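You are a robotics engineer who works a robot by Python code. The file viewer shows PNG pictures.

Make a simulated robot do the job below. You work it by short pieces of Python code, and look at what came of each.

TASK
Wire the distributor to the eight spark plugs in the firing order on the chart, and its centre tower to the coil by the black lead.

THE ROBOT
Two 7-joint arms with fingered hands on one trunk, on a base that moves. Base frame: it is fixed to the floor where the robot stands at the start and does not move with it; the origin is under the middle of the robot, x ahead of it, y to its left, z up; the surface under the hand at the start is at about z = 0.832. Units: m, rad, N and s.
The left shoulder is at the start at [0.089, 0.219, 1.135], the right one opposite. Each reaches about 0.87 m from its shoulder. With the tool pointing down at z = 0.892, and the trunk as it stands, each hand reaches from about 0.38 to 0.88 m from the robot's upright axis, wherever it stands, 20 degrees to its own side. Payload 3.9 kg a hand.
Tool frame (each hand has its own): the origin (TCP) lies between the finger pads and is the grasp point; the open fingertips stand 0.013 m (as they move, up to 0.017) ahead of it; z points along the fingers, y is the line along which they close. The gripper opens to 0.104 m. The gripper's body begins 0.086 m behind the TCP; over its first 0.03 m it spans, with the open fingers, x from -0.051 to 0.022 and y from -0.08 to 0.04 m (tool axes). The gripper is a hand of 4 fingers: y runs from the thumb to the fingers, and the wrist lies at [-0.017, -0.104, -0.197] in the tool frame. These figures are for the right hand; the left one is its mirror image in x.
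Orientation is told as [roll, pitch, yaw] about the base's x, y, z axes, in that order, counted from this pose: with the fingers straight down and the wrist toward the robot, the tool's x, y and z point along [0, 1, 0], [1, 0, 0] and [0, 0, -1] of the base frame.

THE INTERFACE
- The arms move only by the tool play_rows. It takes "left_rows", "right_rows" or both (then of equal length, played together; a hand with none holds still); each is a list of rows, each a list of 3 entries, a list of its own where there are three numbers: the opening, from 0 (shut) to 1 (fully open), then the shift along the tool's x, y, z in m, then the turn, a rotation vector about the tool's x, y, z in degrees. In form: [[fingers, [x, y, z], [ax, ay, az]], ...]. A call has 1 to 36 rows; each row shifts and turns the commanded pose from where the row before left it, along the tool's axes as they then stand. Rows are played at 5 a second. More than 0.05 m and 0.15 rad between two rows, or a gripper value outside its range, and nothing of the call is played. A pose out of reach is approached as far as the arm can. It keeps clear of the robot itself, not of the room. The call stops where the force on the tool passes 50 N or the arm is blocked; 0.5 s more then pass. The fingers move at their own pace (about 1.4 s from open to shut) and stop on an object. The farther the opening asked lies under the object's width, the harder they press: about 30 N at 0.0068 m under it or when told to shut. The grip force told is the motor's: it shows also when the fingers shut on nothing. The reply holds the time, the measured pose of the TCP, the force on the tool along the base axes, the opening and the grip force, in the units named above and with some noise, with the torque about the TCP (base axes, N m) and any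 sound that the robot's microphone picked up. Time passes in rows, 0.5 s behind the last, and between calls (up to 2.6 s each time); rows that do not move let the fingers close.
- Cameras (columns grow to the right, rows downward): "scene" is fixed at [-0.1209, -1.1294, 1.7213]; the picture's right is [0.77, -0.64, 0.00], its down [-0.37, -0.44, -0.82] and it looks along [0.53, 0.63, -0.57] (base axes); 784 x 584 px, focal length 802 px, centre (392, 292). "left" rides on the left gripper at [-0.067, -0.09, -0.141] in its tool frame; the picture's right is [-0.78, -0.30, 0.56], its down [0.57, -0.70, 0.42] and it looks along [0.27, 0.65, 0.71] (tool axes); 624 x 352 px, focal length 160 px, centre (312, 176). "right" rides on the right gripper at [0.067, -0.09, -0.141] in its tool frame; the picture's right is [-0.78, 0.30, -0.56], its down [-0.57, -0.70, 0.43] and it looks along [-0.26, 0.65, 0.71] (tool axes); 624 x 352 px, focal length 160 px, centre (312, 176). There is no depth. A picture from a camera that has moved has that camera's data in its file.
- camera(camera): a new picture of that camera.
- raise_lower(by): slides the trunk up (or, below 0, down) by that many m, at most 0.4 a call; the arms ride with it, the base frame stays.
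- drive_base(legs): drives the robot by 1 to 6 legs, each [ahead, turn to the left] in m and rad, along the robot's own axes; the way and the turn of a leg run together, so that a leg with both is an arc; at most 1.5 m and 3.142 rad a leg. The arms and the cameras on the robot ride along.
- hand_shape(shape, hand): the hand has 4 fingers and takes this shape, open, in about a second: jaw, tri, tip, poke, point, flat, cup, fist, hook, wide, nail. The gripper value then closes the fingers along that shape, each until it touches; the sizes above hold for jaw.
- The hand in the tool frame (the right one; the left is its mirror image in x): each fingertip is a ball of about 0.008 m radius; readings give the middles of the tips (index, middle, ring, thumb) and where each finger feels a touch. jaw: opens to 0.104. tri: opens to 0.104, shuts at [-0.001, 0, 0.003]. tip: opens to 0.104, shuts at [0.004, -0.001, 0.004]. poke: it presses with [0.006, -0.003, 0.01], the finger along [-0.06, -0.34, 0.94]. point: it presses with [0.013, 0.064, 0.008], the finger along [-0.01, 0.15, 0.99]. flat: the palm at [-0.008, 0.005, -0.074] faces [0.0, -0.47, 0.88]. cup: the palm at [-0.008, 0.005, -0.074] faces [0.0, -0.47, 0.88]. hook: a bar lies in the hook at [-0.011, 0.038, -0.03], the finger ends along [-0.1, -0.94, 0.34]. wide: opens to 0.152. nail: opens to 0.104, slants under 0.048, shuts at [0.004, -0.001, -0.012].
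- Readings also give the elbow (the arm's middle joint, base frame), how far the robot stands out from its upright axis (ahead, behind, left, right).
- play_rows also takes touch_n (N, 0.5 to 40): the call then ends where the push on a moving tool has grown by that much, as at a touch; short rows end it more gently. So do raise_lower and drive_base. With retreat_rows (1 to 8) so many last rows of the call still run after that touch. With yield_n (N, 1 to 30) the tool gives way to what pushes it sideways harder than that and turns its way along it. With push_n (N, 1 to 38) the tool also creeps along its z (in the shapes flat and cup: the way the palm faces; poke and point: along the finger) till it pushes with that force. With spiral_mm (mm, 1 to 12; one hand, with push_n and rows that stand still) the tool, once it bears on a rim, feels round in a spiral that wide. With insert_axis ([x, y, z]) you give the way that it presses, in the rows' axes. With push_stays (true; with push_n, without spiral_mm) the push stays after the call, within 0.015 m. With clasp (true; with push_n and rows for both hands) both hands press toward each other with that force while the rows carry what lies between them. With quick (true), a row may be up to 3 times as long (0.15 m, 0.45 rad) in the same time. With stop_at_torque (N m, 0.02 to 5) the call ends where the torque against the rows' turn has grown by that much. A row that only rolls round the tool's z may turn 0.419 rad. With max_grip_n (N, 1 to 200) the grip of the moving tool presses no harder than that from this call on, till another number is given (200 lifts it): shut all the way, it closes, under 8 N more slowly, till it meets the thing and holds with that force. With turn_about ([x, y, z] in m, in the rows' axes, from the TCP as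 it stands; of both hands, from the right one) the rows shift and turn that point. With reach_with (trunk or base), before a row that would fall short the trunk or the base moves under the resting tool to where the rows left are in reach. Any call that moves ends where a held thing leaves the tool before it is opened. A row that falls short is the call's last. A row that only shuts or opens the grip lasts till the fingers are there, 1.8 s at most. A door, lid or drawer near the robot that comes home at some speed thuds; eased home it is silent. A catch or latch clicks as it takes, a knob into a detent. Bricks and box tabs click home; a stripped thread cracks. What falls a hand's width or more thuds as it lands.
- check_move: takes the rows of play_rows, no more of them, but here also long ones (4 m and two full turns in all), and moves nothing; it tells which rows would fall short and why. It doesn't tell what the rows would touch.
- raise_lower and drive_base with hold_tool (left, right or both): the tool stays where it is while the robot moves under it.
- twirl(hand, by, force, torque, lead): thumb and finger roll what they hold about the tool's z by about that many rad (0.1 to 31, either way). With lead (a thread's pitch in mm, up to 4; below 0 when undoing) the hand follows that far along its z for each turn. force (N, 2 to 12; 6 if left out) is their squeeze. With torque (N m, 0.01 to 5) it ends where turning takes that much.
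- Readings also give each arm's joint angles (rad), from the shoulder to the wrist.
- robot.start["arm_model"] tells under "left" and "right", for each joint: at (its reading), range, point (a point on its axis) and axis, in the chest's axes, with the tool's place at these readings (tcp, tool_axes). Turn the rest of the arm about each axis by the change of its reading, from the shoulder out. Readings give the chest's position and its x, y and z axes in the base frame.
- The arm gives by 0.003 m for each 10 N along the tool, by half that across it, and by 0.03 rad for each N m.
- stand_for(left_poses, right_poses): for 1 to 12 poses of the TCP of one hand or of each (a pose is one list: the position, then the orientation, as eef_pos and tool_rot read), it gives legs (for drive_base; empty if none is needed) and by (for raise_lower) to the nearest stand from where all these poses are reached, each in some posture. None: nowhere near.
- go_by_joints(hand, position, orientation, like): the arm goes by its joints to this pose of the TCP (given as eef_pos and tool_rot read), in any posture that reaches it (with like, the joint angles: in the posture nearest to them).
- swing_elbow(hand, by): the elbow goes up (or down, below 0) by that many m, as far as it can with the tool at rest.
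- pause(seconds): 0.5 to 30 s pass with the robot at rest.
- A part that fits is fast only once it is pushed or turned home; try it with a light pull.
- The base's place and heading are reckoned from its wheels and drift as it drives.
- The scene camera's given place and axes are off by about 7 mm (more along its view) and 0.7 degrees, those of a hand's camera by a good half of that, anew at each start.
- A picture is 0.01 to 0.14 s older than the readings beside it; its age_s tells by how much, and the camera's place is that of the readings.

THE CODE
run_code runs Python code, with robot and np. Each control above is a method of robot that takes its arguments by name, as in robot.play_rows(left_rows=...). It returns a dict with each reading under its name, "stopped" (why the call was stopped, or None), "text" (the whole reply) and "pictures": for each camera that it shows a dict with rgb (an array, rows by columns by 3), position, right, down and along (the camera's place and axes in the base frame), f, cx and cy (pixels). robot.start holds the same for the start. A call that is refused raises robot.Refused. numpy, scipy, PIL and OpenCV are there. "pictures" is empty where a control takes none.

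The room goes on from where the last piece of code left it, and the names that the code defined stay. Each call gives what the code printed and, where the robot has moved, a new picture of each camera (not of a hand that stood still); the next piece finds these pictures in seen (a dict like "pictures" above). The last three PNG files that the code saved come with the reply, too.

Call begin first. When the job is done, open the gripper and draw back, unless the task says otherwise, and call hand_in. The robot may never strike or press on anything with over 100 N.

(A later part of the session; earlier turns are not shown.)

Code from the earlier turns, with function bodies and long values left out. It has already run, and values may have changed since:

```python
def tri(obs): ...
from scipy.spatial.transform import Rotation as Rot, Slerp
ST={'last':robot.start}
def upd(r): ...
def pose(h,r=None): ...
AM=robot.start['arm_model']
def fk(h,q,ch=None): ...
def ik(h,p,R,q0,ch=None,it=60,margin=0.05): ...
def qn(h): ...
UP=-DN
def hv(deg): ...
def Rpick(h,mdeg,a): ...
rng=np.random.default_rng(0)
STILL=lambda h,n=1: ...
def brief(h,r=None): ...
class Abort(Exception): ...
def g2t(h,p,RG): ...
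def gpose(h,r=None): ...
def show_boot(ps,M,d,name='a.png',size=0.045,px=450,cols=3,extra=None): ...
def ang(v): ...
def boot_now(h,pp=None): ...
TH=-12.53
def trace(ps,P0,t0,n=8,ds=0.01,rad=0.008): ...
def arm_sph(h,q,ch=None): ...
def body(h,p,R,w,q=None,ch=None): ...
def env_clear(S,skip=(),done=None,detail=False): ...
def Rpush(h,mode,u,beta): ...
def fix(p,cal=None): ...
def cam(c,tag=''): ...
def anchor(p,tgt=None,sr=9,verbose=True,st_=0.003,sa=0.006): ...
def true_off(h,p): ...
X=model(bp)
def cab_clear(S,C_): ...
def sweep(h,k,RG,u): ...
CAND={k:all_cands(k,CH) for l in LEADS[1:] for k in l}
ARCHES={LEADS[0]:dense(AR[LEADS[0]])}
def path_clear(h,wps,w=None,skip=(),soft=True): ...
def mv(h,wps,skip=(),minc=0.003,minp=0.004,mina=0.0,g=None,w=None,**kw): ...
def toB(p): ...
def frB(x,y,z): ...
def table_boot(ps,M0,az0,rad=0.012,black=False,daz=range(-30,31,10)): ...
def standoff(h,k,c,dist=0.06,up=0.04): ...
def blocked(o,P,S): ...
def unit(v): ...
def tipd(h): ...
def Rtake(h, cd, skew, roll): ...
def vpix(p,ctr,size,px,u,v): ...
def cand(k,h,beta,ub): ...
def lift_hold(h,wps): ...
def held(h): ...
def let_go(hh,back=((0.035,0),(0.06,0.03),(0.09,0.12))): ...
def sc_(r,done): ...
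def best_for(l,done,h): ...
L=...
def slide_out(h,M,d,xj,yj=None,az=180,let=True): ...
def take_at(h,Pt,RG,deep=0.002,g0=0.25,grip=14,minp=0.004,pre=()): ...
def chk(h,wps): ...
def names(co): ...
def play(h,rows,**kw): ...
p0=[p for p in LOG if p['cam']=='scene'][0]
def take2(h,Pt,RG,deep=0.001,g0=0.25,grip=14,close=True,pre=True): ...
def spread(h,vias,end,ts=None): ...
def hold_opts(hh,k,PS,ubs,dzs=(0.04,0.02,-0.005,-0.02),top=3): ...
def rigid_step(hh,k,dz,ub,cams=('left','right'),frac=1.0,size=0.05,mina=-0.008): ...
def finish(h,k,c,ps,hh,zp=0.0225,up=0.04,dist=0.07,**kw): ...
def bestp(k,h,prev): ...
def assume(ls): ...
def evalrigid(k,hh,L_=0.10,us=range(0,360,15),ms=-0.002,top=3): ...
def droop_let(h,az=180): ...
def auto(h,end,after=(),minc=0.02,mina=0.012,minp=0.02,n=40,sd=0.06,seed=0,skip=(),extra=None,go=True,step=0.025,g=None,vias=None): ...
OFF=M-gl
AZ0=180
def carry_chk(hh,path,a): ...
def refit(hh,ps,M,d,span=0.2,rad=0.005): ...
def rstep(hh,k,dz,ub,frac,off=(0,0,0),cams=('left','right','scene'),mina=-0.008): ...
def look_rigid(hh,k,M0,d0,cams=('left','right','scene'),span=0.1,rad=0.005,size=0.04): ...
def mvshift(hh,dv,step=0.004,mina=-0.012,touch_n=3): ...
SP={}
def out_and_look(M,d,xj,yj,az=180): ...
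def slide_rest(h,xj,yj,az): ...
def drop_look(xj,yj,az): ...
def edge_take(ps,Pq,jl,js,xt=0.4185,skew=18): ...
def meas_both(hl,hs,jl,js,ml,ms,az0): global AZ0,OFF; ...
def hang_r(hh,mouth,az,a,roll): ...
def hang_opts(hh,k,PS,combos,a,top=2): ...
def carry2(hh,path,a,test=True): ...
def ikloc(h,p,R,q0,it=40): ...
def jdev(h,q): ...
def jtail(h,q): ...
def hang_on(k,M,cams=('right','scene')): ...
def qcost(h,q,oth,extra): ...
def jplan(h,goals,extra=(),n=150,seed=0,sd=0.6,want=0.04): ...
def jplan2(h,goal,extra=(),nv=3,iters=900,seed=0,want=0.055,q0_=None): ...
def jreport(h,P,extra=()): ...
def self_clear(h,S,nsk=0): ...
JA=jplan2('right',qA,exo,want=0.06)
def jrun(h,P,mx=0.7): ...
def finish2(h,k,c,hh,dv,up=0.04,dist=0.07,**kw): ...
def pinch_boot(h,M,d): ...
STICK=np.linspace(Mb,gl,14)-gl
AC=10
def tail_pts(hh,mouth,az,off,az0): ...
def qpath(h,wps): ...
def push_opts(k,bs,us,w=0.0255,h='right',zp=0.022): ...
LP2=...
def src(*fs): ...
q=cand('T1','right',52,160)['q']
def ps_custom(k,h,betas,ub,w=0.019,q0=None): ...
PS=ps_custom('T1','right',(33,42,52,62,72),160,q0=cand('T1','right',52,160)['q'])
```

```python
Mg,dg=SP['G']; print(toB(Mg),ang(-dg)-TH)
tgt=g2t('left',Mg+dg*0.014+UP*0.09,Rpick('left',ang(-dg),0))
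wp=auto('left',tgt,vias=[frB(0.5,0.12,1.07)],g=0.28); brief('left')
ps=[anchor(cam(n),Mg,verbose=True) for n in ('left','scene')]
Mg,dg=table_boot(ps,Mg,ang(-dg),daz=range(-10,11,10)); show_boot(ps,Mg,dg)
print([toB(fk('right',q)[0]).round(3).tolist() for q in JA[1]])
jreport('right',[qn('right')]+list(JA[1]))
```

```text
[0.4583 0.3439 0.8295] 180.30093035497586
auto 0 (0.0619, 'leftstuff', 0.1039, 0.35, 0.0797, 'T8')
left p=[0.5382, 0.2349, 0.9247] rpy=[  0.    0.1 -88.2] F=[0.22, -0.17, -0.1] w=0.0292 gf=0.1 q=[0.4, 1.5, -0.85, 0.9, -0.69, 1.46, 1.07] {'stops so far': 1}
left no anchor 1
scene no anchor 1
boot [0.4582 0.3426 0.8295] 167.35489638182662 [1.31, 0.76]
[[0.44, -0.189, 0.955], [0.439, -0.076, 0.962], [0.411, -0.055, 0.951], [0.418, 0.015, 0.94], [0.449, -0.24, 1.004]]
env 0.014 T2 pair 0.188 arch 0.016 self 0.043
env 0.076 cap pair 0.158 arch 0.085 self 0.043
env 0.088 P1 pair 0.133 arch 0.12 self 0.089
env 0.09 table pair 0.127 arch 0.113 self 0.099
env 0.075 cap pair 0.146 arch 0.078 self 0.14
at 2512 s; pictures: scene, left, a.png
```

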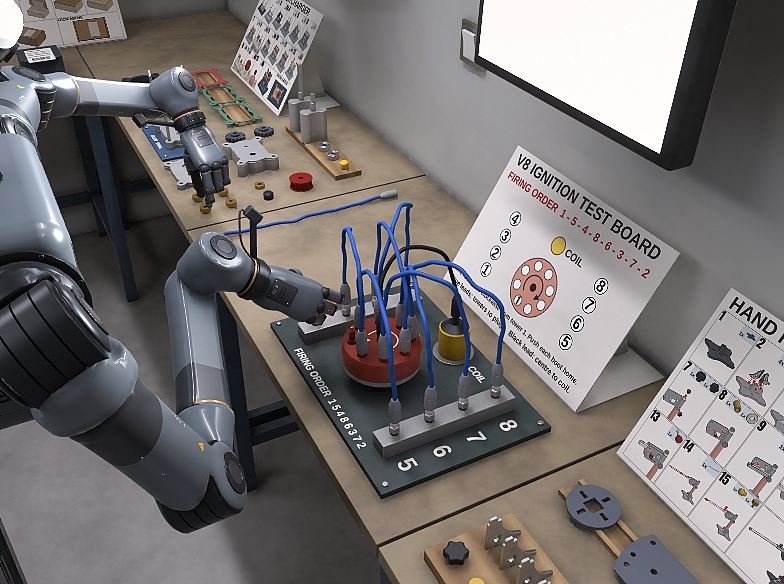

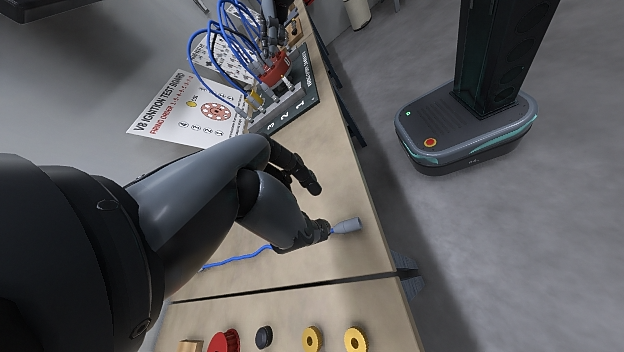

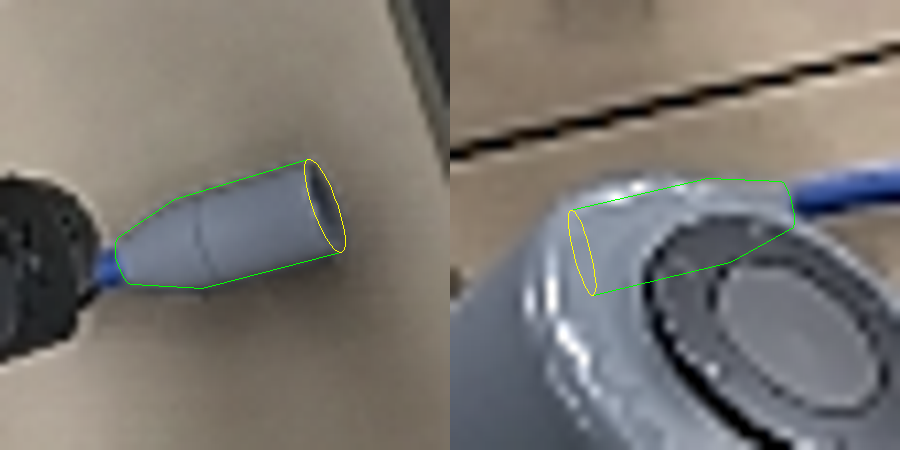

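```python
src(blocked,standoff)
so=fix(p0)['position']
Pv=np.array([frB(0.46,0.343,0.83),frB(0.417,0.30,0.815),frB(0.35,0.29,0.78),frB(0.44,0.10,1.26),frB(0.31,0.08,1.24),frB(0.57,0.12,0.99),X['T1'],X['T1']+UP*0.03,X['P1']])
def vis_q(q):
    p_,R_=fk('right',q)[:2]; S=np.vstack([body('right',p_,R_,0.03),arm_sph('right',q)]); return [round(float(blocked(so,P[None],S)),1) for P in Pv]
for q in JA[1]: print(vis_q(q))
q=PS[3][1]['q']; print('pusher',vis_q(q))
RGx=Rpush('right','up',160+TH,62)
for dv in ((0.10,160,0.04),(0.12,180,0.02),(0.12,190,0.0),(0.12,200,0.04),(0.15,200,0.0)):
    q2,e,mg,_=ik('right',*g2t('right',X['T1']+hv(dv[1]+TH)*dv[0]+UP*dv[2],RGx),q); print(dv,round(e,3),round(mg,2),q2.round(2),vis_q(q2))
```

```text
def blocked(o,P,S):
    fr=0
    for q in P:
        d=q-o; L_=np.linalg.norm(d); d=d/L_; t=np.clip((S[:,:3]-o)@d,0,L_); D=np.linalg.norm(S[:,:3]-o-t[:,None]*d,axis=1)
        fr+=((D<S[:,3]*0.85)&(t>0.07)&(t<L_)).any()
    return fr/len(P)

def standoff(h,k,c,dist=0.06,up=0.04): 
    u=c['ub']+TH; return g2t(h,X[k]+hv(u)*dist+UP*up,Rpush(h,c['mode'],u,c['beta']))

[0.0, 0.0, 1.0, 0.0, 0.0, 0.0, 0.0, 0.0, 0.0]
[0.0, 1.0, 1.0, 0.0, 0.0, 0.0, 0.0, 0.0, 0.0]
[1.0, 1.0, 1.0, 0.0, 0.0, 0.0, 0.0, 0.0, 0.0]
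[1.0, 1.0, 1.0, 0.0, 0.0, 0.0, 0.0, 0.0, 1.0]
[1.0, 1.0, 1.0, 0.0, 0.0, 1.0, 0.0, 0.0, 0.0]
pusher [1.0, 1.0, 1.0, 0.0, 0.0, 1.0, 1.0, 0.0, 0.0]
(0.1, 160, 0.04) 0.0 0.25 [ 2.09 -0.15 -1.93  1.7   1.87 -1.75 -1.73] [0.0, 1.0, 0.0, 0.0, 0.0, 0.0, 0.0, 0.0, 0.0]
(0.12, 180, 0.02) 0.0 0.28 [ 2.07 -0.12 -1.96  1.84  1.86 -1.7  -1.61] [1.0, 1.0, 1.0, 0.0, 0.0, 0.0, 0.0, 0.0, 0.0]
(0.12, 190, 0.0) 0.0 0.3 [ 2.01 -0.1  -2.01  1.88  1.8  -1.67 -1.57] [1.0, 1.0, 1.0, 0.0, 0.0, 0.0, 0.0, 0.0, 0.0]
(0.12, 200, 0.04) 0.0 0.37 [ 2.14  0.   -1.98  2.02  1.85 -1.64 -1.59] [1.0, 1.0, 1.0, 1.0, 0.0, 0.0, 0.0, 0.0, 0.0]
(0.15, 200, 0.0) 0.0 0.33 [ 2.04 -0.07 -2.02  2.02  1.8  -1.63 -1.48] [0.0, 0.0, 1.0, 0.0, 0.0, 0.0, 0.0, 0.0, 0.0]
at 2512 s; pictures: none, as the robot has not moved
```

```python
LP3=(LP2[0]+(frB(0,-0.04,0)-frB(0,0,0)),LP2[1])
wp=auto('right',LP3,go=False,vias=[frB(0.48,-0.15,0.95)],sd=0.02); print(qpath('right',wp))
mv('right',wp,step=0.02,touch_n=5,mina=-0.02,minc=0.0,minp=0.0); brief('right')
ps=[anchor(cam(n),Mg,verbose=True) for n in ('left','scene')]
Mg,dg=table_boot(ps,Mg,ang(-dg),daz=range(-10,11,10)); show_boot(ps,Mg,dg)
```

```text
auto 0 (0.0267, 'T2', 0.1797, 0.36, 0.0294, 'T2')
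([(1.85, 0.34), (1.89, 0.31), (1.92, 0.28), (1.94, 0.27), (1.92, 0.29), (1.9, 0.24)], array([ 0.27,  0.45, -1.43,  1.88, -0.92, -1.69,  2.8 ]))
right p=[0.4067, -0.3056, 0.9005] rpy=[ 58.6 -10.4 -71.3] F=[-0.29, -0.28, 0.17] w=0.0267 gf=0.0 q=[0.16, 0.42, -1.34, 1.88, -1.02, -1.6, 2.73] {'stops so far': 1}
left no anchor 1
scene anchor mm [ 0.  -0.2 -0.1] deg [-0.01  0.01  0.05] n 2 rms 0.23
boot [0.4581 0.3425 0.8295] 167.42595536885798 [1.31, 1.13]
at 2519 s; pictures: scene, right, a.png
```

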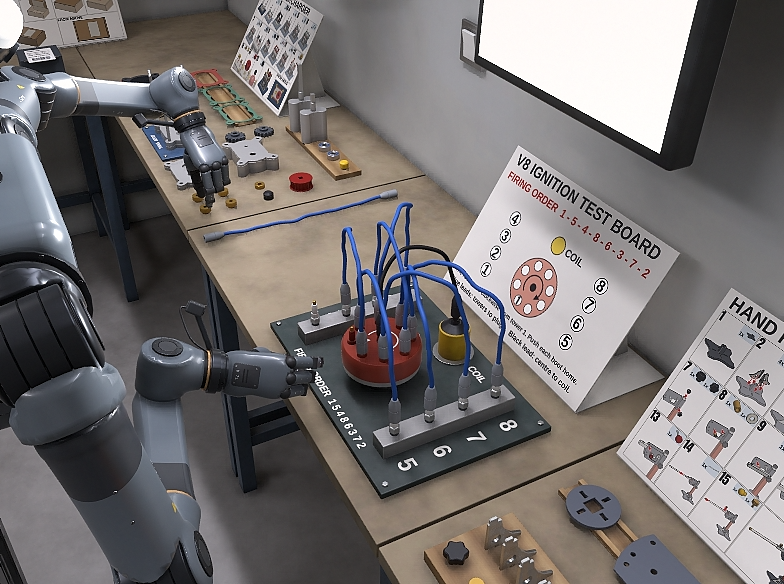

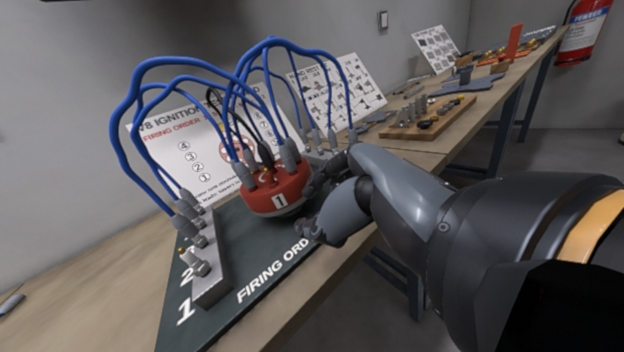

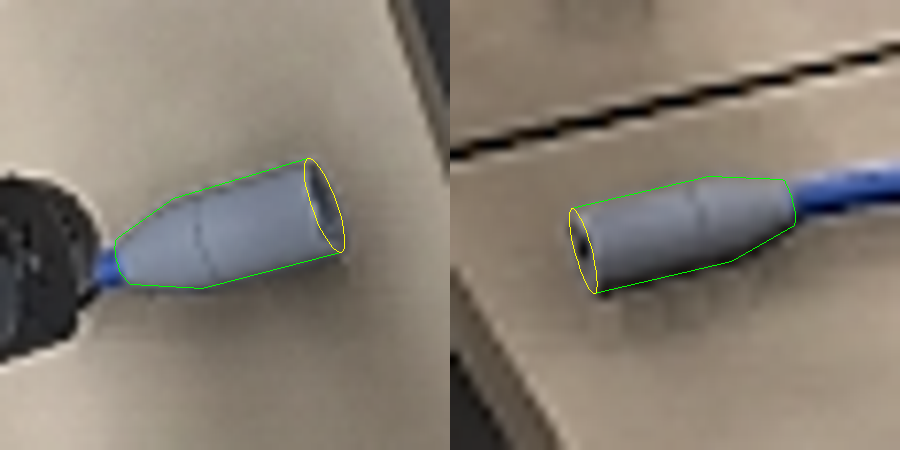

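```python
pinch_boot('left',Mg,dg)
yj=0.31
slide_rest('left',0.316,yj,185)
Pq,ps=drop_look(0.316,yj,185)
```

```text
pinch z 0.010391208759460757
0.0124 [[-0.007, 0.0067, 0.0033], None, None, [-0.0008, -0.0118, 0.0036]]
0.0107 [[-0.0058, 0.0064, 0.0031], None, None, [-0.0007, -0.0098, 0.0035]]
0.0107
left anchor mm [0.2 0.1 0.3] deg [-0.05  0.    0.02] n 2 rms 0.1
at 2550 s; pictures: scene, left, a.png
```

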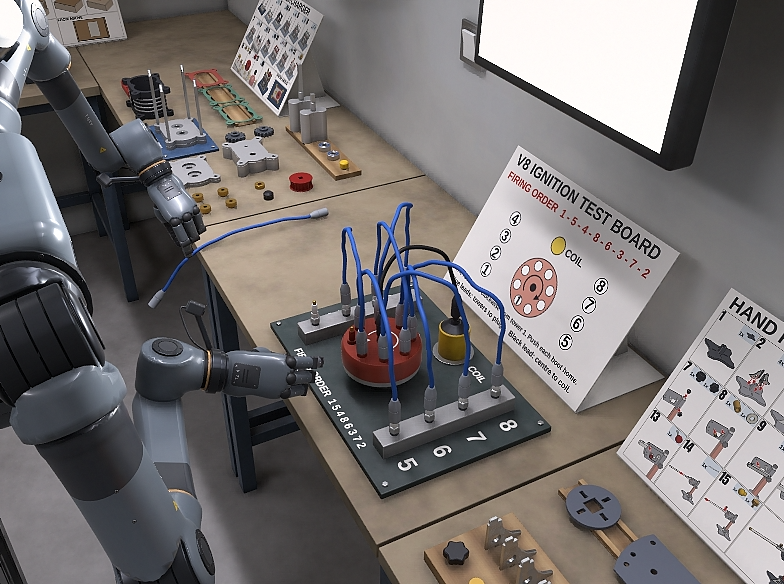

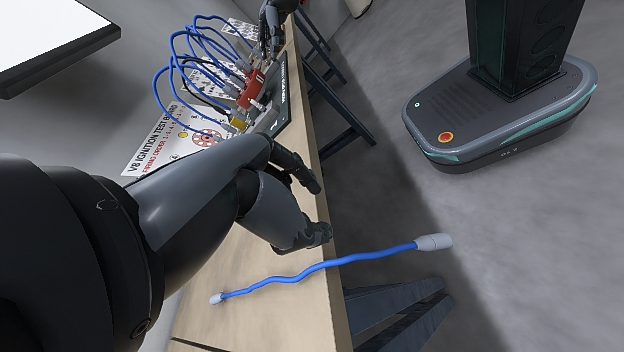

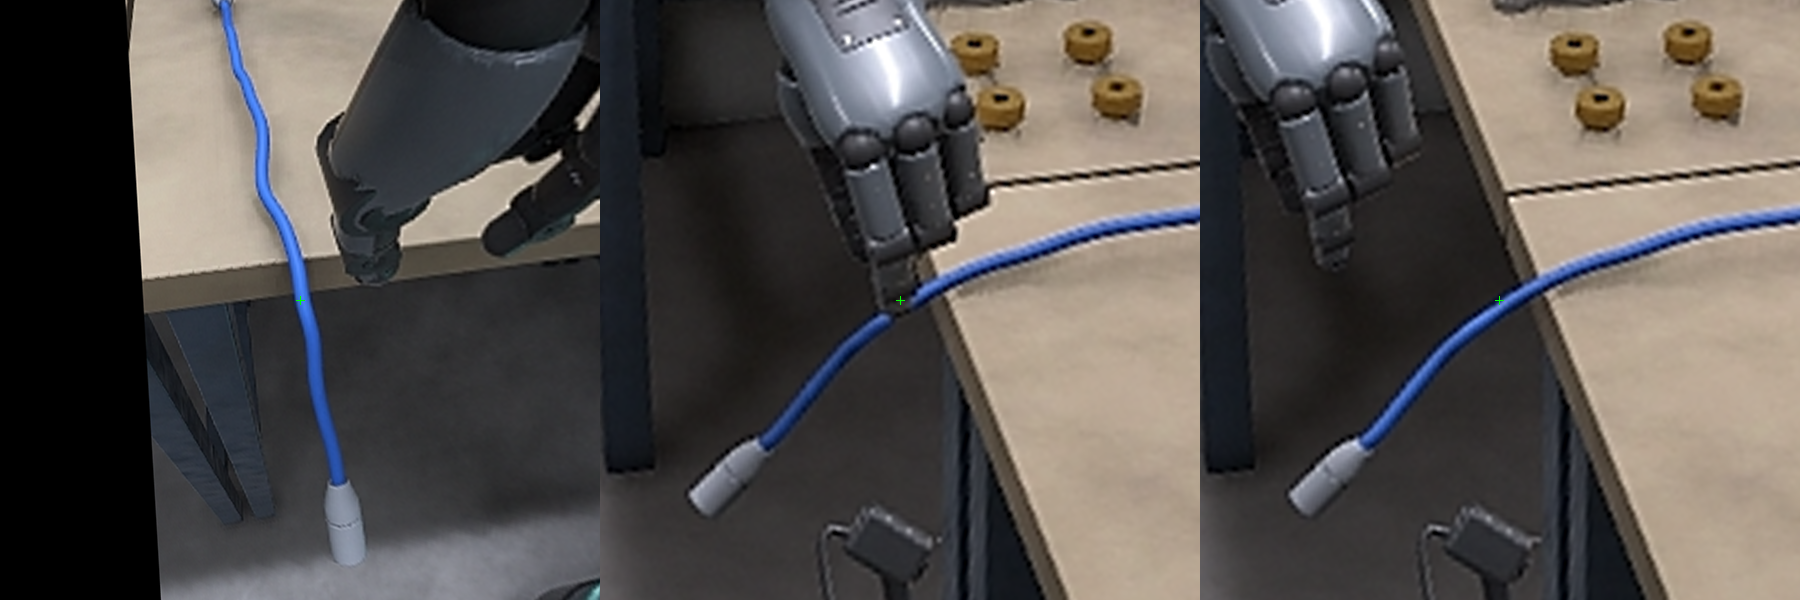

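```python
psG=ps; PqG=Pq
RGx=Rpush('right','up',160+TH,62)
qW,e,mg,_=ik('right',*g2t('right',X['T1']+hv(165+TH)*0.10+UP*0.05,RGx),PS[3][1]['q']); print(qW.round(2),mg,vis_q(qW))
Pj=[qn('right')]+list(JA[1][1:4])+[qW]
jreport('right',Pj)
for a,b in zip(Pj,Pj[1:]): print([toB(fk('right',a+(b-a)*t)[0]).round(2).tolist() for t in (0.33,0.66,1)])
print([toB(p).round(3).tolist() for p in fk('right',qW)[2]])
```

```text
[ 2.13 -0.12 -1.92  1.75  1.89 -1.73 -1.71] 0.2750130413634666 [0.0, 1.0, 0.0, 0.0, 0.0, 0.0, 0.0, 0.0, 0.0]
env 0.032 cap pair 0.179 arch 0.065 self 0.068
env 0.086 P1 pair 0.155 arch 0.118 self 0.089
env 0.09 table pair 0.151 arch 0.111 self 0.099
env 0.064 board pair 0.143 arch 0.099 self 0.14
[[0.46, -0.16, 0.91], [0.45, -0.12, 0.93], [0.44, -0.08, 0.96]]
[[0.43, -0.06, 0.96], [0.42, -0.05, 0.95], [0.41, -0.06, 0.95]]
[[0.41, -0.02, 0.95], [0.41, 0.0, 0.94], [0.42, 0.01, 0.94]]
[[0.44, -0.04, 0.92], [0.46, -0.11, 0.93], [0.45, -0.18, 0.98]]
[[0.109, -0.376, 1.234], [0.126, -0.436, 1.264], [0.193, -0.389, 1.294], [0.345, -0.26, 1.341], [0.335, -0.179, 1.263], [0.324, -0.02, 1.084], [0.346, -0.062, 1.057]]
at 2550 s; pictures: none, as the robot has not moved
```

```python
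jrun('right',Pj); brief('right'); print(ST['last']['chest position'])
```

```text
at [ 1.91 -0.04 -1.84  1.76  1.72 -1.93 -1.67] [ 0.4508 -0.1768  0.9894]
right p=[0.3971, -0.2648, 0.9874] rpy=[  61.4   11.9 -128.7] F=[0.4, 0.2, 0.2] w=0.0268 gf=0.1 q=[1.91, -0.04, -1.84, 1.76, 1.72, -1.93, -1.67] {'stops so far': 1}
[-0.0139, -0.2216, 1.2375]
at 2561 s; pictures: scene, right
```

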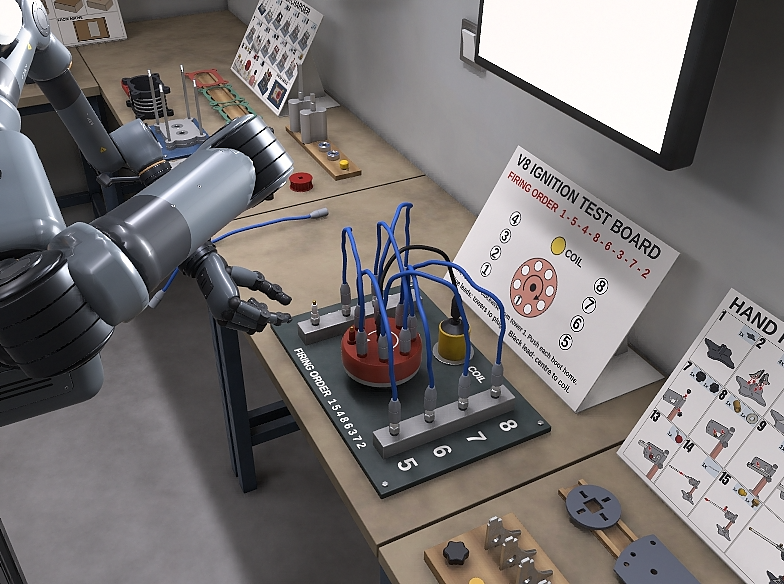

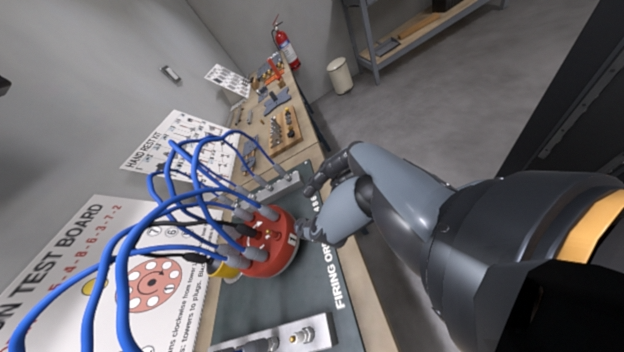

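```python
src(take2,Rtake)
L=edge_take(psG,PqG,(338,484),(164,446),skew=15); print(L,tipd('left'),ST['last'].get('left_touch'),ST['last']['left_fingertips'])
```

```text
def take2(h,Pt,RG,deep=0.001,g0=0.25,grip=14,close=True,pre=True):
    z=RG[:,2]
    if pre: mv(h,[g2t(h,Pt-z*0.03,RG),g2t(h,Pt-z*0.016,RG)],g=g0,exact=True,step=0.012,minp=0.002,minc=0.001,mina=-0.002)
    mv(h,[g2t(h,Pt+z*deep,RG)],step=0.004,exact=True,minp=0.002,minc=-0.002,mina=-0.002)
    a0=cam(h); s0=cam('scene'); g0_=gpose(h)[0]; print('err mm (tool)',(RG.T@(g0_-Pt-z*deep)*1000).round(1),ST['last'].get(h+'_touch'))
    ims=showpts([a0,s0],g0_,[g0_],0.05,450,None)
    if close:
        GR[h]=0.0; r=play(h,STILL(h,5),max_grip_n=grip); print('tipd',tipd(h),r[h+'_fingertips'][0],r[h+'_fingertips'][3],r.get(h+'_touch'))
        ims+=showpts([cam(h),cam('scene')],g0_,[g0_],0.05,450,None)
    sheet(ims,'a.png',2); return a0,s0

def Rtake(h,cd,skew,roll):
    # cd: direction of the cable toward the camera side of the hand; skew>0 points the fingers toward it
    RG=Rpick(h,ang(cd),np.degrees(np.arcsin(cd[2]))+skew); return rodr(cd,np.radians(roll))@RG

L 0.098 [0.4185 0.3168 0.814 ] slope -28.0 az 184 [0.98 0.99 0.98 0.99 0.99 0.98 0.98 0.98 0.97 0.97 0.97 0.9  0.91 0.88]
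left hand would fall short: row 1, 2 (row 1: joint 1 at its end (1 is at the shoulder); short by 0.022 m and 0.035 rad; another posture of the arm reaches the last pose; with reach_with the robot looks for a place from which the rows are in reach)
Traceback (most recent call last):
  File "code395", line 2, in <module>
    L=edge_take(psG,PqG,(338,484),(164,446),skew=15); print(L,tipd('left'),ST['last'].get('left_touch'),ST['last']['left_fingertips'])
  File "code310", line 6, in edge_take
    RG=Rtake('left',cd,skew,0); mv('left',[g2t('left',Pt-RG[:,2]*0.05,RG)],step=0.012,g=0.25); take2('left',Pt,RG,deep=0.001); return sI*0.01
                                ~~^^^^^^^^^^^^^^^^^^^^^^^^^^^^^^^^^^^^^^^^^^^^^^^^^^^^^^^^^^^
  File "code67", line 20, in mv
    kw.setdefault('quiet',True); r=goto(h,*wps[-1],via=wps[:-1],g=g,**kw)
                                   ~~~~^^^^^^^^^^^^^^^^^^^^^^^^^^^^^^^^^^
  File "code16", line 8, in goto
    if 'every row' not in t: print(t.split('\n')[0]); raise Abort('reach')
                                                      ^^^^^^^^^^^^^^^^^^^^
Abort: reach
at 2561 s; pictures: scene
```

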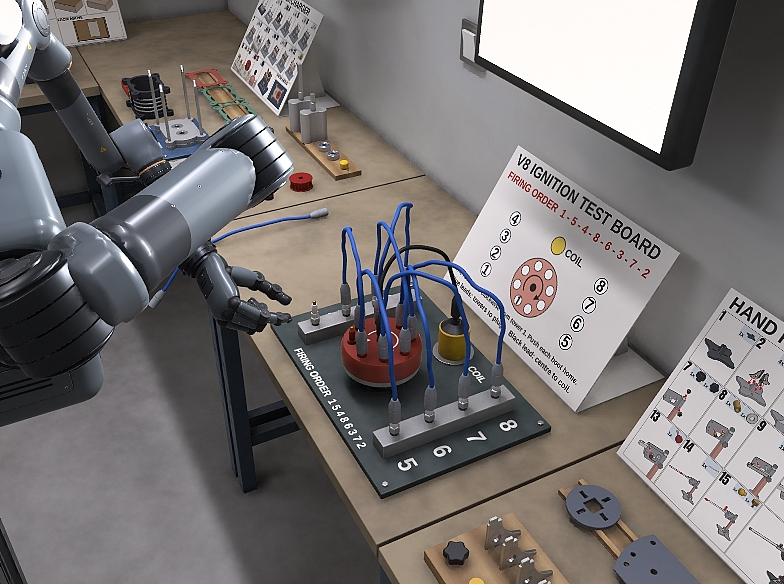

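```python
print(qn('left').round(2),AM['left']['lo'].round(2),AM['left']['hi'].round(2),toB(np.array(ST['last']['left_elbow'])))
p_,R_=pose('left')
for q0 in ([0.4,1.5,-0.85,0.9,-0.69,1.46,1.07],[0,1.2,-0.5,1.3,-0.7,1.3,1.0],[-0.3,1.0,0,1.3,-0.9,1.0,0.8]):
    q,e,mg,pts=ik('left',p_,R_,q0); print(q.round(2),round(e,4),round(mg,2),toB(pts[3]).round(3))
print([toB(p).round(3).tolist() for p in fk('left',qn('left'))[2]])
```

```text
[-1.18  2.25 -0.09  1.61  0.5   0.9   0.24] [-1.15 -0.4  -2.57  0.03 -2.86 -2.01 -3.  ] [2.97 2.57 2.57 2.51 2.86 2.01 3.  ] [0.1911 0.2506 1.3435]
[-0.16  1.82 -0.79  1.56 -0.17  0.89  0.67] 0.0 0.75 [0.114 0.289 1.285]
[-0.49  1.6  -0.25  1.47 -0.52  0.99  0.88] 0.0 0.67 [0.078 0.292 1.238]
[-0.48  1.37 -0.01  1.42 -0.87  1.13  1.05] 0.0 0.67 [0.054 0.284 1.183]
[[0.104, -0.067, 1.238], [0.085, -0.001, 1.25], [0.114, 0.072, 1.285], [0.191, 0.253, 1.342], [0.233, 0.309, 1.253], [0.359, 0.376, 1.06], [0.375, 0.343, 1.018]]
at 2561 s; pictures: none, as the robot has not moved
```

```python
r=upd(robot.swing_elbow(hand='left',by=-0.07)); print(r['stopped'],qn('left').round(2),toB(np.array(r['left_elbow'])),r['chest position'])
L=edge_take(psG,PqG,(338,484),(164,446),skew=15); print(L,tipd('left'),ST['last'].get('left_touch'),ST['last']['left_fingertips'])
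```

```text
None [-1.18  2.25 -0.09  1.61  0.5   0.9   0.24] [0.1911 0.2506 1.3435] [-0.014, -0.2216, 1.2375]
L 0.098 [0.4185 0.3168 0.814 ] slope -28.0 az 184 [0.98 0.99 0.98 0.99 0.99 0.98 0.98 0.98 0.97 0.97 0.97 0.9  0.91 0.88]
left hand would fall short: row 1, 2 (row 1: joint 1 at its end (1 is at the shoulder); short by 0.022 m and 0.035 rad; another posture of the arm reaches the last pose; with reach_with the robot looks for a place from which the rows are in reach)
Traceback (most recent call last):
  File "code397", line 2, in <module>
    L=edge_take(psG,PqG,(338,484),(164,446),skew=15); print(L,tipd('left'),ST['last'].get('left_touch'),ST['last']['left_fingertips'])
  File "code310", line 6, in edge_take
    RG=Rtake('left',cd,skew,0); mv('left',[g2t('left',Pt-RG[:,2]*0.05,RG)],step=0.012,g=0.25); take2('left',Pt,RG,deep=0.001); return sI*0.01
                                ~~^^^^^^^^^^^^^^^^^^^^^^^^^^^^^^^^^^^^^^^^^^^^^^^^^^^^^^^^^^^
  File "code67", line 20, in mv
    kw.setdefault('quiet',True); r=goto(h,*wps[-1],via=wps[:-1],g=g,**kw)
                                   ~~~~^^^^^^^^^^^^^^^^^^^^^^^^^^^^^^^^^^
  File "code16", line 8, in goto
    if 'every row' not in t: print(t.split('\n')[0]); raise Abort('reach')
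                                                      ^^^^^^^^^^^^^^^^^^^^
Abort: reach
at 2561 s; pictures: scene
```

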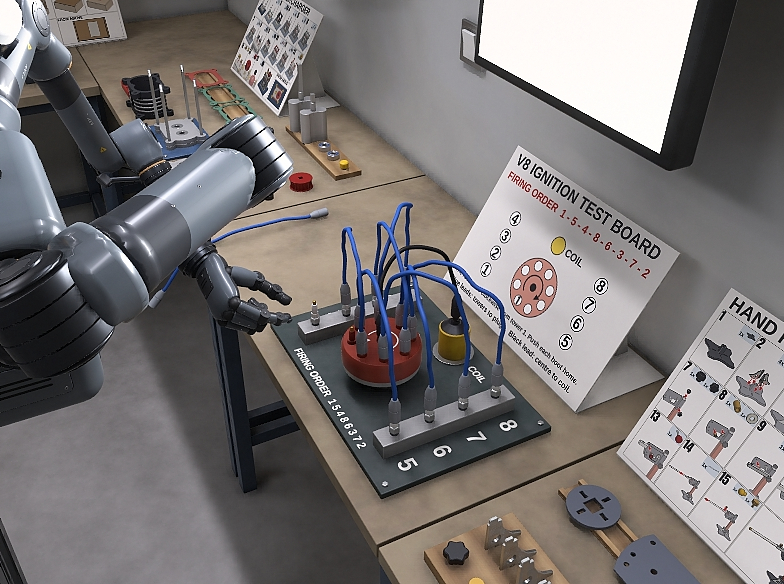

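```python
print(r['text'][:400])
p_,R_=pose('left'); qa=qn('left'); qb=ik('left',p_+UP*0.03,R_,[0.4,1.5,-0.85,0.9,-0.69,1.46,1.07])[0]
Pl=[qa]+[ikloc('left',p_+UP*0.03,R_,qa+(qb-qa)*t)[0] for t in (0.25,0.5,0.75,1.0)]
print(np.round(Pl,2)); jreport('left',Pl)
for a,b in zip(Pl,Pl[1:]): print([toB(fk('left',a+(b-a)*t)[0]).round(3).tolist() for t in (0.33,0.66,1)])
```

```text
t: 2561.3
left_eef_pos: [0.4508, 0.1777, 0.8667]
left_tool_rot: [0.168, -0.042, -1.554]
left_force: [-0.5, -0.3, -0.1]
left_ft_torque: [0.0, -0.03, 0.01]
left_grip_width: 0.0333
left_finger_force: 0.1
left_shape: tip
left_fingertips: [[-0.0094, 0.0227, 0.0037], [0.0109, -0.0035, -0.0466], [0.0305, -0.0076, -0.0545], [0.0002, -0.0263, 0.0023]]
left_joint angles: [-1.175, 2.25, -0.087, 1.614, 0.504,
[[-1.18  2.25 -0.09  1.61  0.5   0.9   0.24]
 [-0.89  2.19 -0.28  1.66  0.36  0.91  0.36]
 [-0.84  2.02 -0.2   1.61  0.09  0.9   0.54]
 [-0.39  1.94 -0.58  1.62 -0.06  0.91  0.63]
 [-0.13  1.94 -0.84  1.63 -0.07  0.9   0.63]]
env 0.05 table pair 0.144 arch 0.343 self 0.408
env 0.073 table pair 0.142 arch 0.342 self 0.407
env 0.073 table pair 0.134 arch 0.343 self 0.408
env 0.073 table pair 0.129 arch 0.343 self 0.408
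[[0.403, 0.271, 0.879], [0.403, 0.271, 0.888], [0.403, 0.269, 0.897]]
[[0.403, 0.268, 0.897], [0.403, 0.268, 0.897], [0.403, 0.269, 0.897]]
[[0.402, 0.272, 0.899], [0.402, 0.272, 0.899], [0.403, 0.269, 0.897]]
[[0.403, 0.269, 0.897], [0.403, 0.269, 0.897], [0.403, 0.269, 0.897]]
at 2561 s; pictures: none, as the robot has not moved
```

```python
jrun('left',Pl); print(ST['last']['chest position'])
L=edge_take(psG,PqG,(338,484),(164,446),skew=15); print(L,tipd('left'),ST['last'].get('left_touch'),ST['last']['left_fingertips'],qn('left').round(2))
```

```text
None None [-0.58  1.95 -0.41  1.61 -0.03  0.9   0.61] [-0.13  1.94 -0.84  1.63 -0.07  0.9   0.63]
Traceback (most recent call last):
  File "code399", line 1, in <module>
    jrun('left',Pl); print(ST['last']['chest position'])
    ~~~~^^^^^^^^^^^
  File "code329", line 7, in jrun
    if r['stopped'] or dq>0.45 or r.get('heard'): print(r['stopped'],r.get('heard'),qn(h).round(2),qq.round(2)); raise Abort('joint step')
                                                                                                                 ^^^^^^^^^^^^^^^^^^^^^^^^^
Abort: joint step
at 2566 s; pictures: scene, left
```

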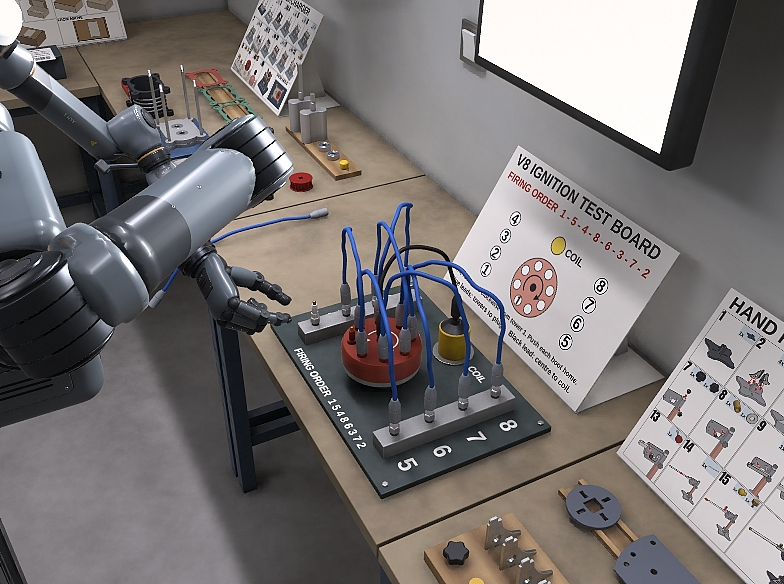

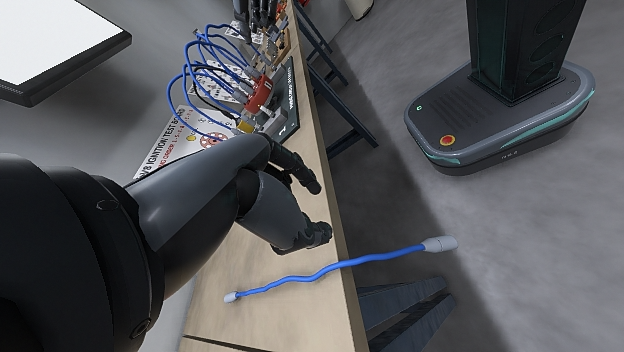

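```python
pl=anchor(cam('left'),PqG,verbose=True); print(true_off('left',pl)*1000, true_off('left',psG[0])*1000)
Jb=tri([vpix(psG[0],PqG,0.14,600,338,484),vpix(psG[2],PqG,0.14,600,164,446)])
T_,s_=trace([pl,psG[2]],Jb,unit(PqG-Jb),n=14,rad=0.006); xb=toB(T_)[:,0]; sI=np.interp(0.4185,xb,np.arange(len(T_))); at=lambda s:np.array([np.interp(s,np.arange(len(T_)),T_[:,j]) for j in range(3)])
Pt=at(sI); cd=unit(at(sI-2)-at(sI+2)); print(sI,toB(Pt),np.round(s_,2))
RG=Rtake('left',cd,15,0); mv('left',[g2t('left',Pt-RG[:,2]*0.05,RG)],step=0.012,g=0.25); take2('left',Pt,RG,deep=0.0015,grip=12); print(qn('left').round(2))
```

```text
left no anchor 1
[0. 0. 0.] [0.2357 0.0553 0.324 ]
9.829175650591166 [0.4185 0.3165 0.8142] [0.98 0.99 0.98 0.99 0.99 0.99 0.98 0.99 0.97 0.97 0.97 0.9  0.9  0.88]
err mm (tool) [-2.1 -1.  -0.1] None
tipd 0.0205 [-0.0063, 0.0077, 0.0048] [-0.0007, -0.012, 0.0039] None
[-0.17  1.51 -0.62  1.22 -0.39  0.99  0.72]
at 2576 s; pictures: scene, left, a.png
```

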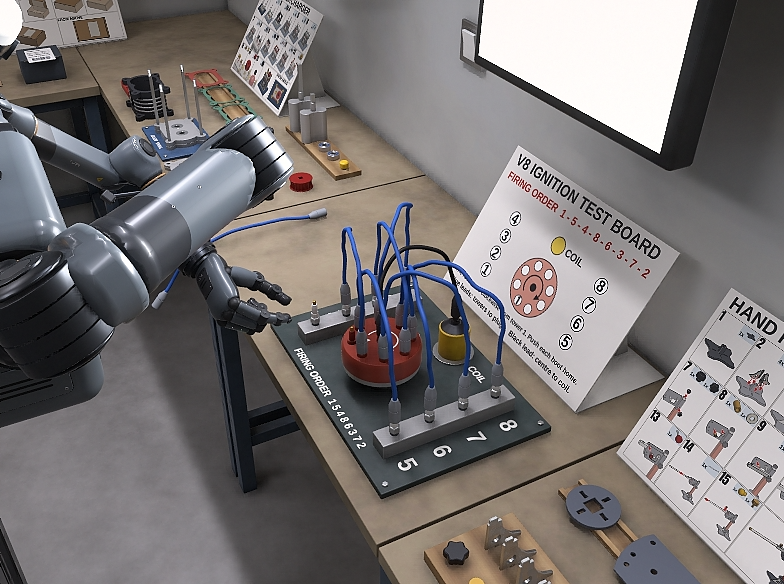

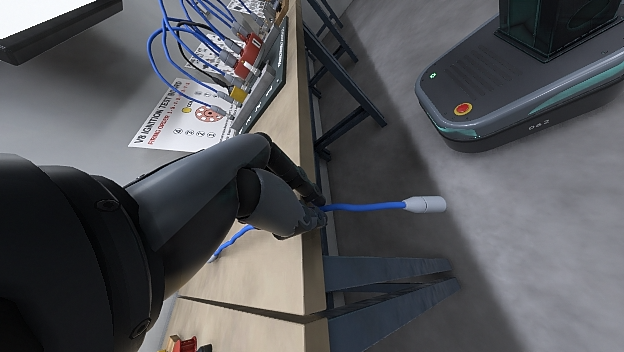

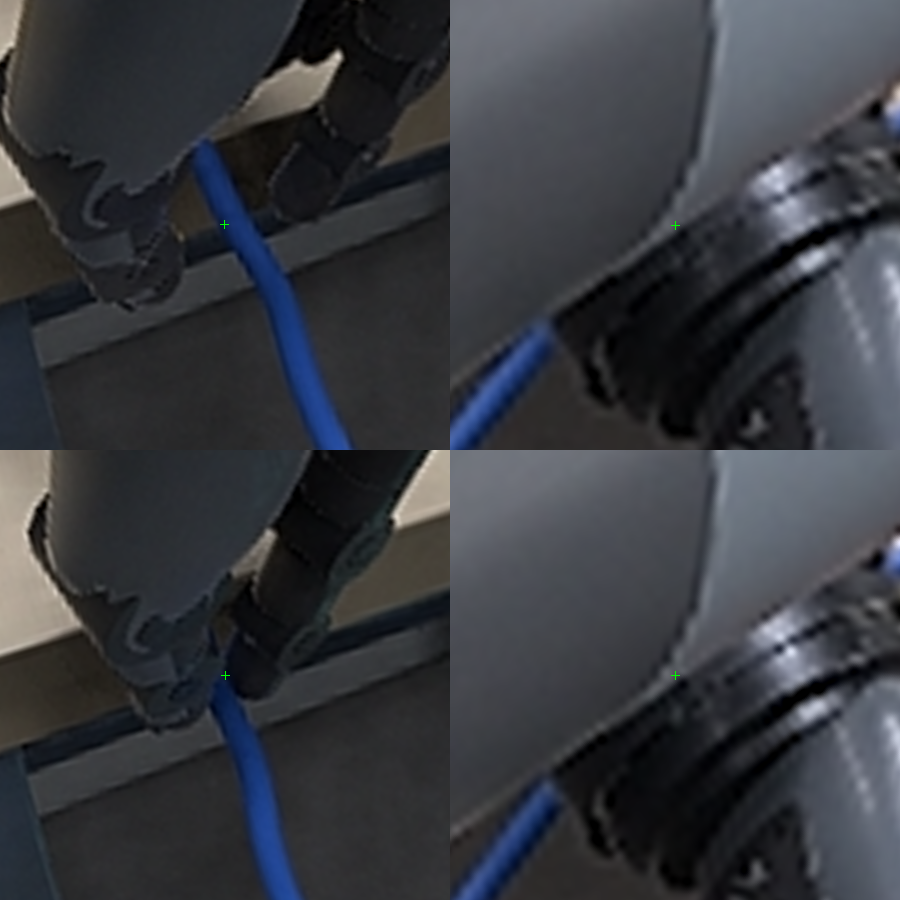

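```python
lift_hold('left',[(frB(0.425,0.316,0.88),Rpick('left',184+TH,6)),(frB(0.45,0.315,1.0),Rpick('left',184+TH,20)),(frB(0.48,0.31,1.15),Rpick('left',182+TH,30)),(frB(0.49,0.16,1.26),Rpick('left',170+TH,32))])
play('left',STILL('left',5)); print(qn('left').round(2),ST['last']['chest position'])
```

```text
0.0192 [-0.0064, 0.0063, 0.0053] [-0.0007, -0.012, 0.0039]
0.0192 [-0.0064, 0.0063, 0.0053] [-0.0007, -0.012, 0.0039]
left hand would fall short: row 6 (row 6: joint 3, 6 at its end (1 is at the shoulder); short by 0.005 m and 0.0 rad; another posture of the arm reaches the last pose; with reach_with the robot looks for a place from which the rows are in reach)
Traceback (most recent call last):
  File "code401", line 1, in <module>
    lift_hold('left',[(frB(0.425,0.316,0.88),Rpick('left',184+TH,6)),(frB(0.45,0.315,1.0),Rpick('left',184+TH,20)),(frB(0.48,0.31,1.15),Rpick('left',182+TH,30)),(frB(0.49,0.16,1.26),Rpick('left',170+TH,32))])
    ~~~~~~~~~^^^^^^^^^^^^^^^^^^^^^^^^^^^^^^^^^^^^^^^^^^^^^^^^^^^^^^^^^^^^^^^^^^^^^^^^^^^^^^^^^^^^^^^^^^^^^^^^^^^^^^^^^^^^^^^^^^^^^^^^^^^^^^^^^^^^^^^^^^^^^^^^^^^^^^^^^^^^^^^^^^^^^^^^^^^^^^^^^^^^^^^^^^^^^^^^^^^
  File "code188", line 5, in lift_hold
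    r=mv(h,[g2t(h,P_,RG_)],step=0.012,astep=0.06,touch_n=4); print(tipd(h),r[h+'_fingertips'][0],r[h+'_fingertips'][3]); held(h)
  File "code67", line 20, in mv
    kw.setdefault('quiet',True); r=goto(h,*wps[-1],via=wps[:-1],g=g,**kw)
                                   ~~~~^^^^^^^^^^^^^^^^^^^^^^^^^^^^^^^^^^
  File "code16", line 8, in goto
    if 'every row' not in t: print(t.split('\n')[0]); raise Abort('reach')
                                                      ^^^^^^^^^^^^^^^^^^^^
Abort: reach
at 2585 s; pictures: scene, left
```

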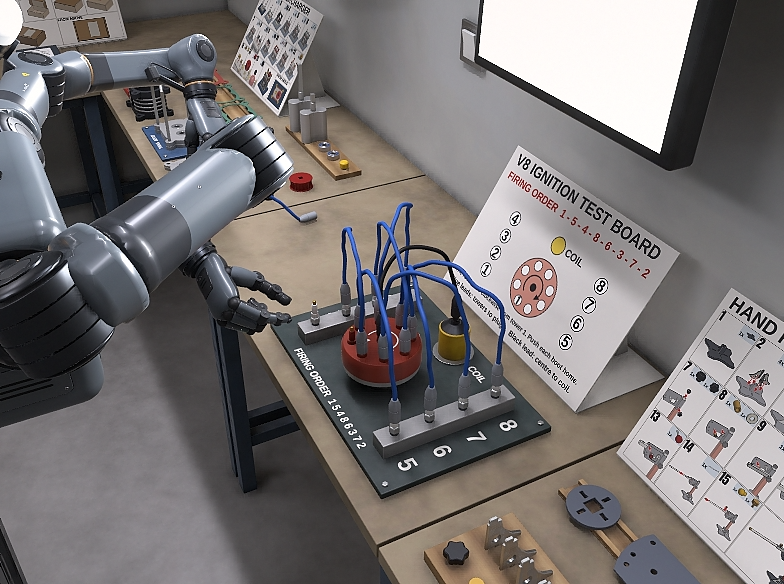

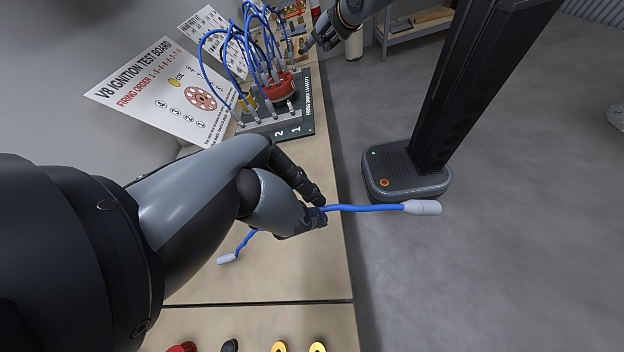

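```python
for W in ([(0.44,0.25,1.14,182,27),(0.44,0.14,1.26,175,32)],[(0.43,0.23,1.14,182,24),(0.43,0.14,1.26,180,32)],[(0.42,0.22,1.14,184,22),(0.42,0.13,1.26,185,28)]):
    wl=[(frB(*w[:3]),Rpick('left',w[3]+TH,w[4])) for w in W]; wps=[g2t('left',*x) for x in wl]; t=chk('left',wps).split('\n')[0][:150]; print(t,path_clear('left',wps),qpath('left',wps)[1])
    if 'every row' in t: break
else: raise Abort('none')
lift_hold('left',wl); play('left',STILL('left',5)); print(W,qn('left').round(2),ST['last']['chest position'])
```

```text
every row is in reach (0.1659, 'leftstuff', 0.1186, 0.05, 0.3079, 'T8') [ 1.34  1.6  -1.12  1.28 -0.69  1.97  2.17]
0.0192 [-0.0064, 0.0063, 0.0053] [-0.0007, -0.012, 0.0039]
0.0192 [-0.0064, 0.0063, 0.0053] [-0.0007, -0.012, 0.0039]
[(0.44, 0.25, 1.14, 182, 27), (0.44, 0.14, 1.26, 175, 32)] [ 1.78  1.64 -1.69  1.31 -0.59  2.01  2.07] [-0.0136, -0.2232, 1.2343]
at 2601 s; pictures: scene, left
```

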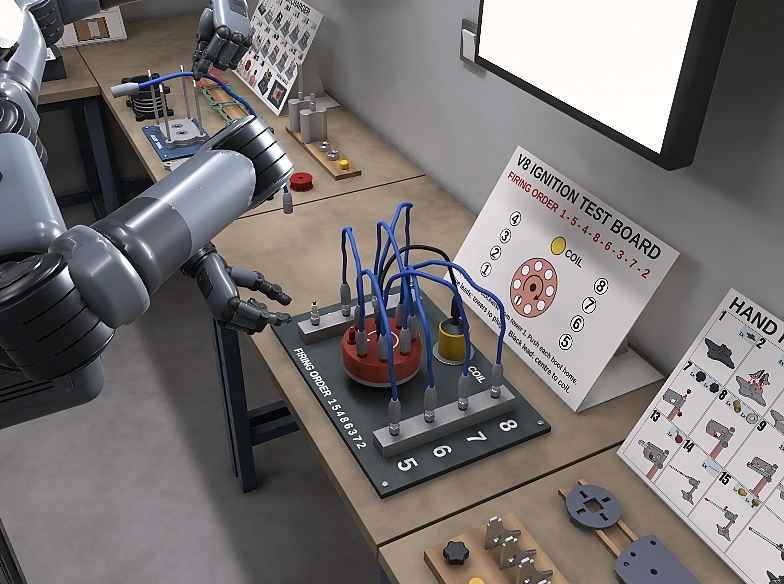

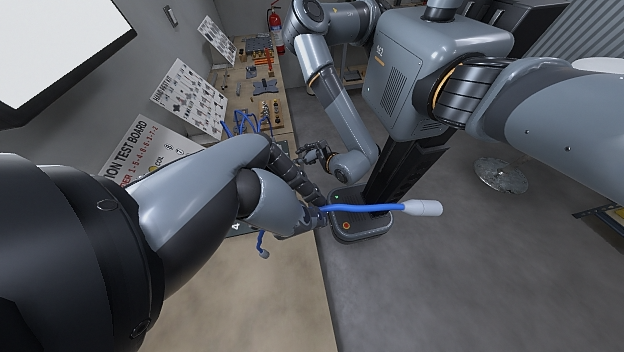

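```python
M=meas_both((265,256),(288,212),(405,207),(139,87),(441,208),(113,92),175)
gl=gpose('left')[0]; Mr,dr=boot_now('left'); STICK=np.linspace(Mr-gl,np.zeros(3),14); print(toB(Mr),dr,np.degrees(np.arcsin(dr[2])),AC)
hang_opts('left','T1',PS,[(az,ro) for az in (120,130,140,150) for ro in (-30,-15,0)],32)
```

```text
hang [ 0.5821 -0.004   0.9808] [-0.0006 -0.002   1.    ] [1.11, 1.13] [1.11, 1.14]
OFF [ 0.1311 -0.0206 -0.2782]
[1.13, 1.16]
mouth [0.3327 0.0952 1.2424] axis [ 0.9095 -0.3806  0.1673] in tool [-0.1044 -0.0358  0.0894] [ 0.7016  0.2599 -0.6635]
[0.3058 0.1628 1.2424] [ 0.9095 -0.3806  0.1673] 9.630416243531316 10
120 -30 mg 0.23 [ 2.1  0.9 -1.9  1.5 -0.9  1.8  1.8] tail-ar 13 hand-ar 115 [(72, 160, 34, 19, 8, 2), (62, 160, 25, 17, 7, 2)]
120 -15 mg 0.15 [ 2.1  0.9 -1.9  1.4 -0.7  1.9  1.7] tail-ar 13 hand-ar 118 [(72, 160, 54, 19, 8, 2), (62, 160, 45, 17, 7, 2)]
120 0 mg 0.05 [ 2.   0.9 -2.   1.3 -0.5  2.   1.6] tail-ar 13 hand-ar 120 [(72, 160, 70, 19, 8, 2), (62, 160, 46, 17, 7, 2)]
130 -30 mg 0.25 [ 2.1  0.9 -1.9  1.5 -0.8  1.8  2. ] tail-ar 15 hand-ar 120 [(72, 160, 20, 19, 8, 2), (62, 160, 11, 18, 7, 2)]
130 -15 mg 0.2 [ 2.   1.  -1.9  1.4 -0.7  1.8  1.9] tail-ar 15 hand-ar 122 [(72, 160, 40, 19, 8, 2), (62, 160, 29, 18, 7, 2)]
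130 0 mg 0.14 [ 1.9  1.  -1.8  1.4 -0.5  1.9  1.8] tail-ar 15 hand-ar 124 [(72, 160, 50, 19, 8, 2), (62, 160, 29, 18, 7, 2)]
140 -30 mg 0.29 [ 2.1  0.9 -1.9  1.6 -0.8  1.7  2.1] tail-ar 16 hand-ar 124 [(72, 160, 8, 20, 8, 2), (62, 160, -3, 18, 7, 2)]
140 -15 mg 0.27 [ 2.   1.  -1.8  1.5 -0.6  1.7  2.1] tail-ar 16 hand-ar 127 [(72, 160, 24, 20, 8, 2), (62, 160, 15, 18, 7, 2)]
140 0 mg 0.25 [ 1.9  1.  -1.8  1.5 -0.5  1.8  2. ] tail-ar 16 hand-ar 128 [(72, 160, 34, 20, 8, 2), (62, 160, 25, 18, 7, 2)]
150 -30 mg 0.34 [ 2.1  0.9 -1.9  1.6 -0.7  1.7  2.3] tail-ar 18 hand-ar 127 [(72, 160, 0, 20, 8, 2), (62, 160, -10, 18, 7, 2)]
150 -15 mg 0.36 [ 2.   1.  -1.8  1.6 -0.6  1.6  2.2] tail-ar 18 hand-ar 130 [(72, 160, 8, 20, 8, 2), (62, 160, 0, 18, 7, 2)]
150 0 mg 0.39 [ 1.9  1.1 -1.7  1.6 -0.5  1.6  2.2] tail-ar 18 hand-ar 132 [(72, 160, 18, 20, 8, 2), (62, 160, 9, 18, 7, 2)]
at 2601 s; pictures: a.png
```

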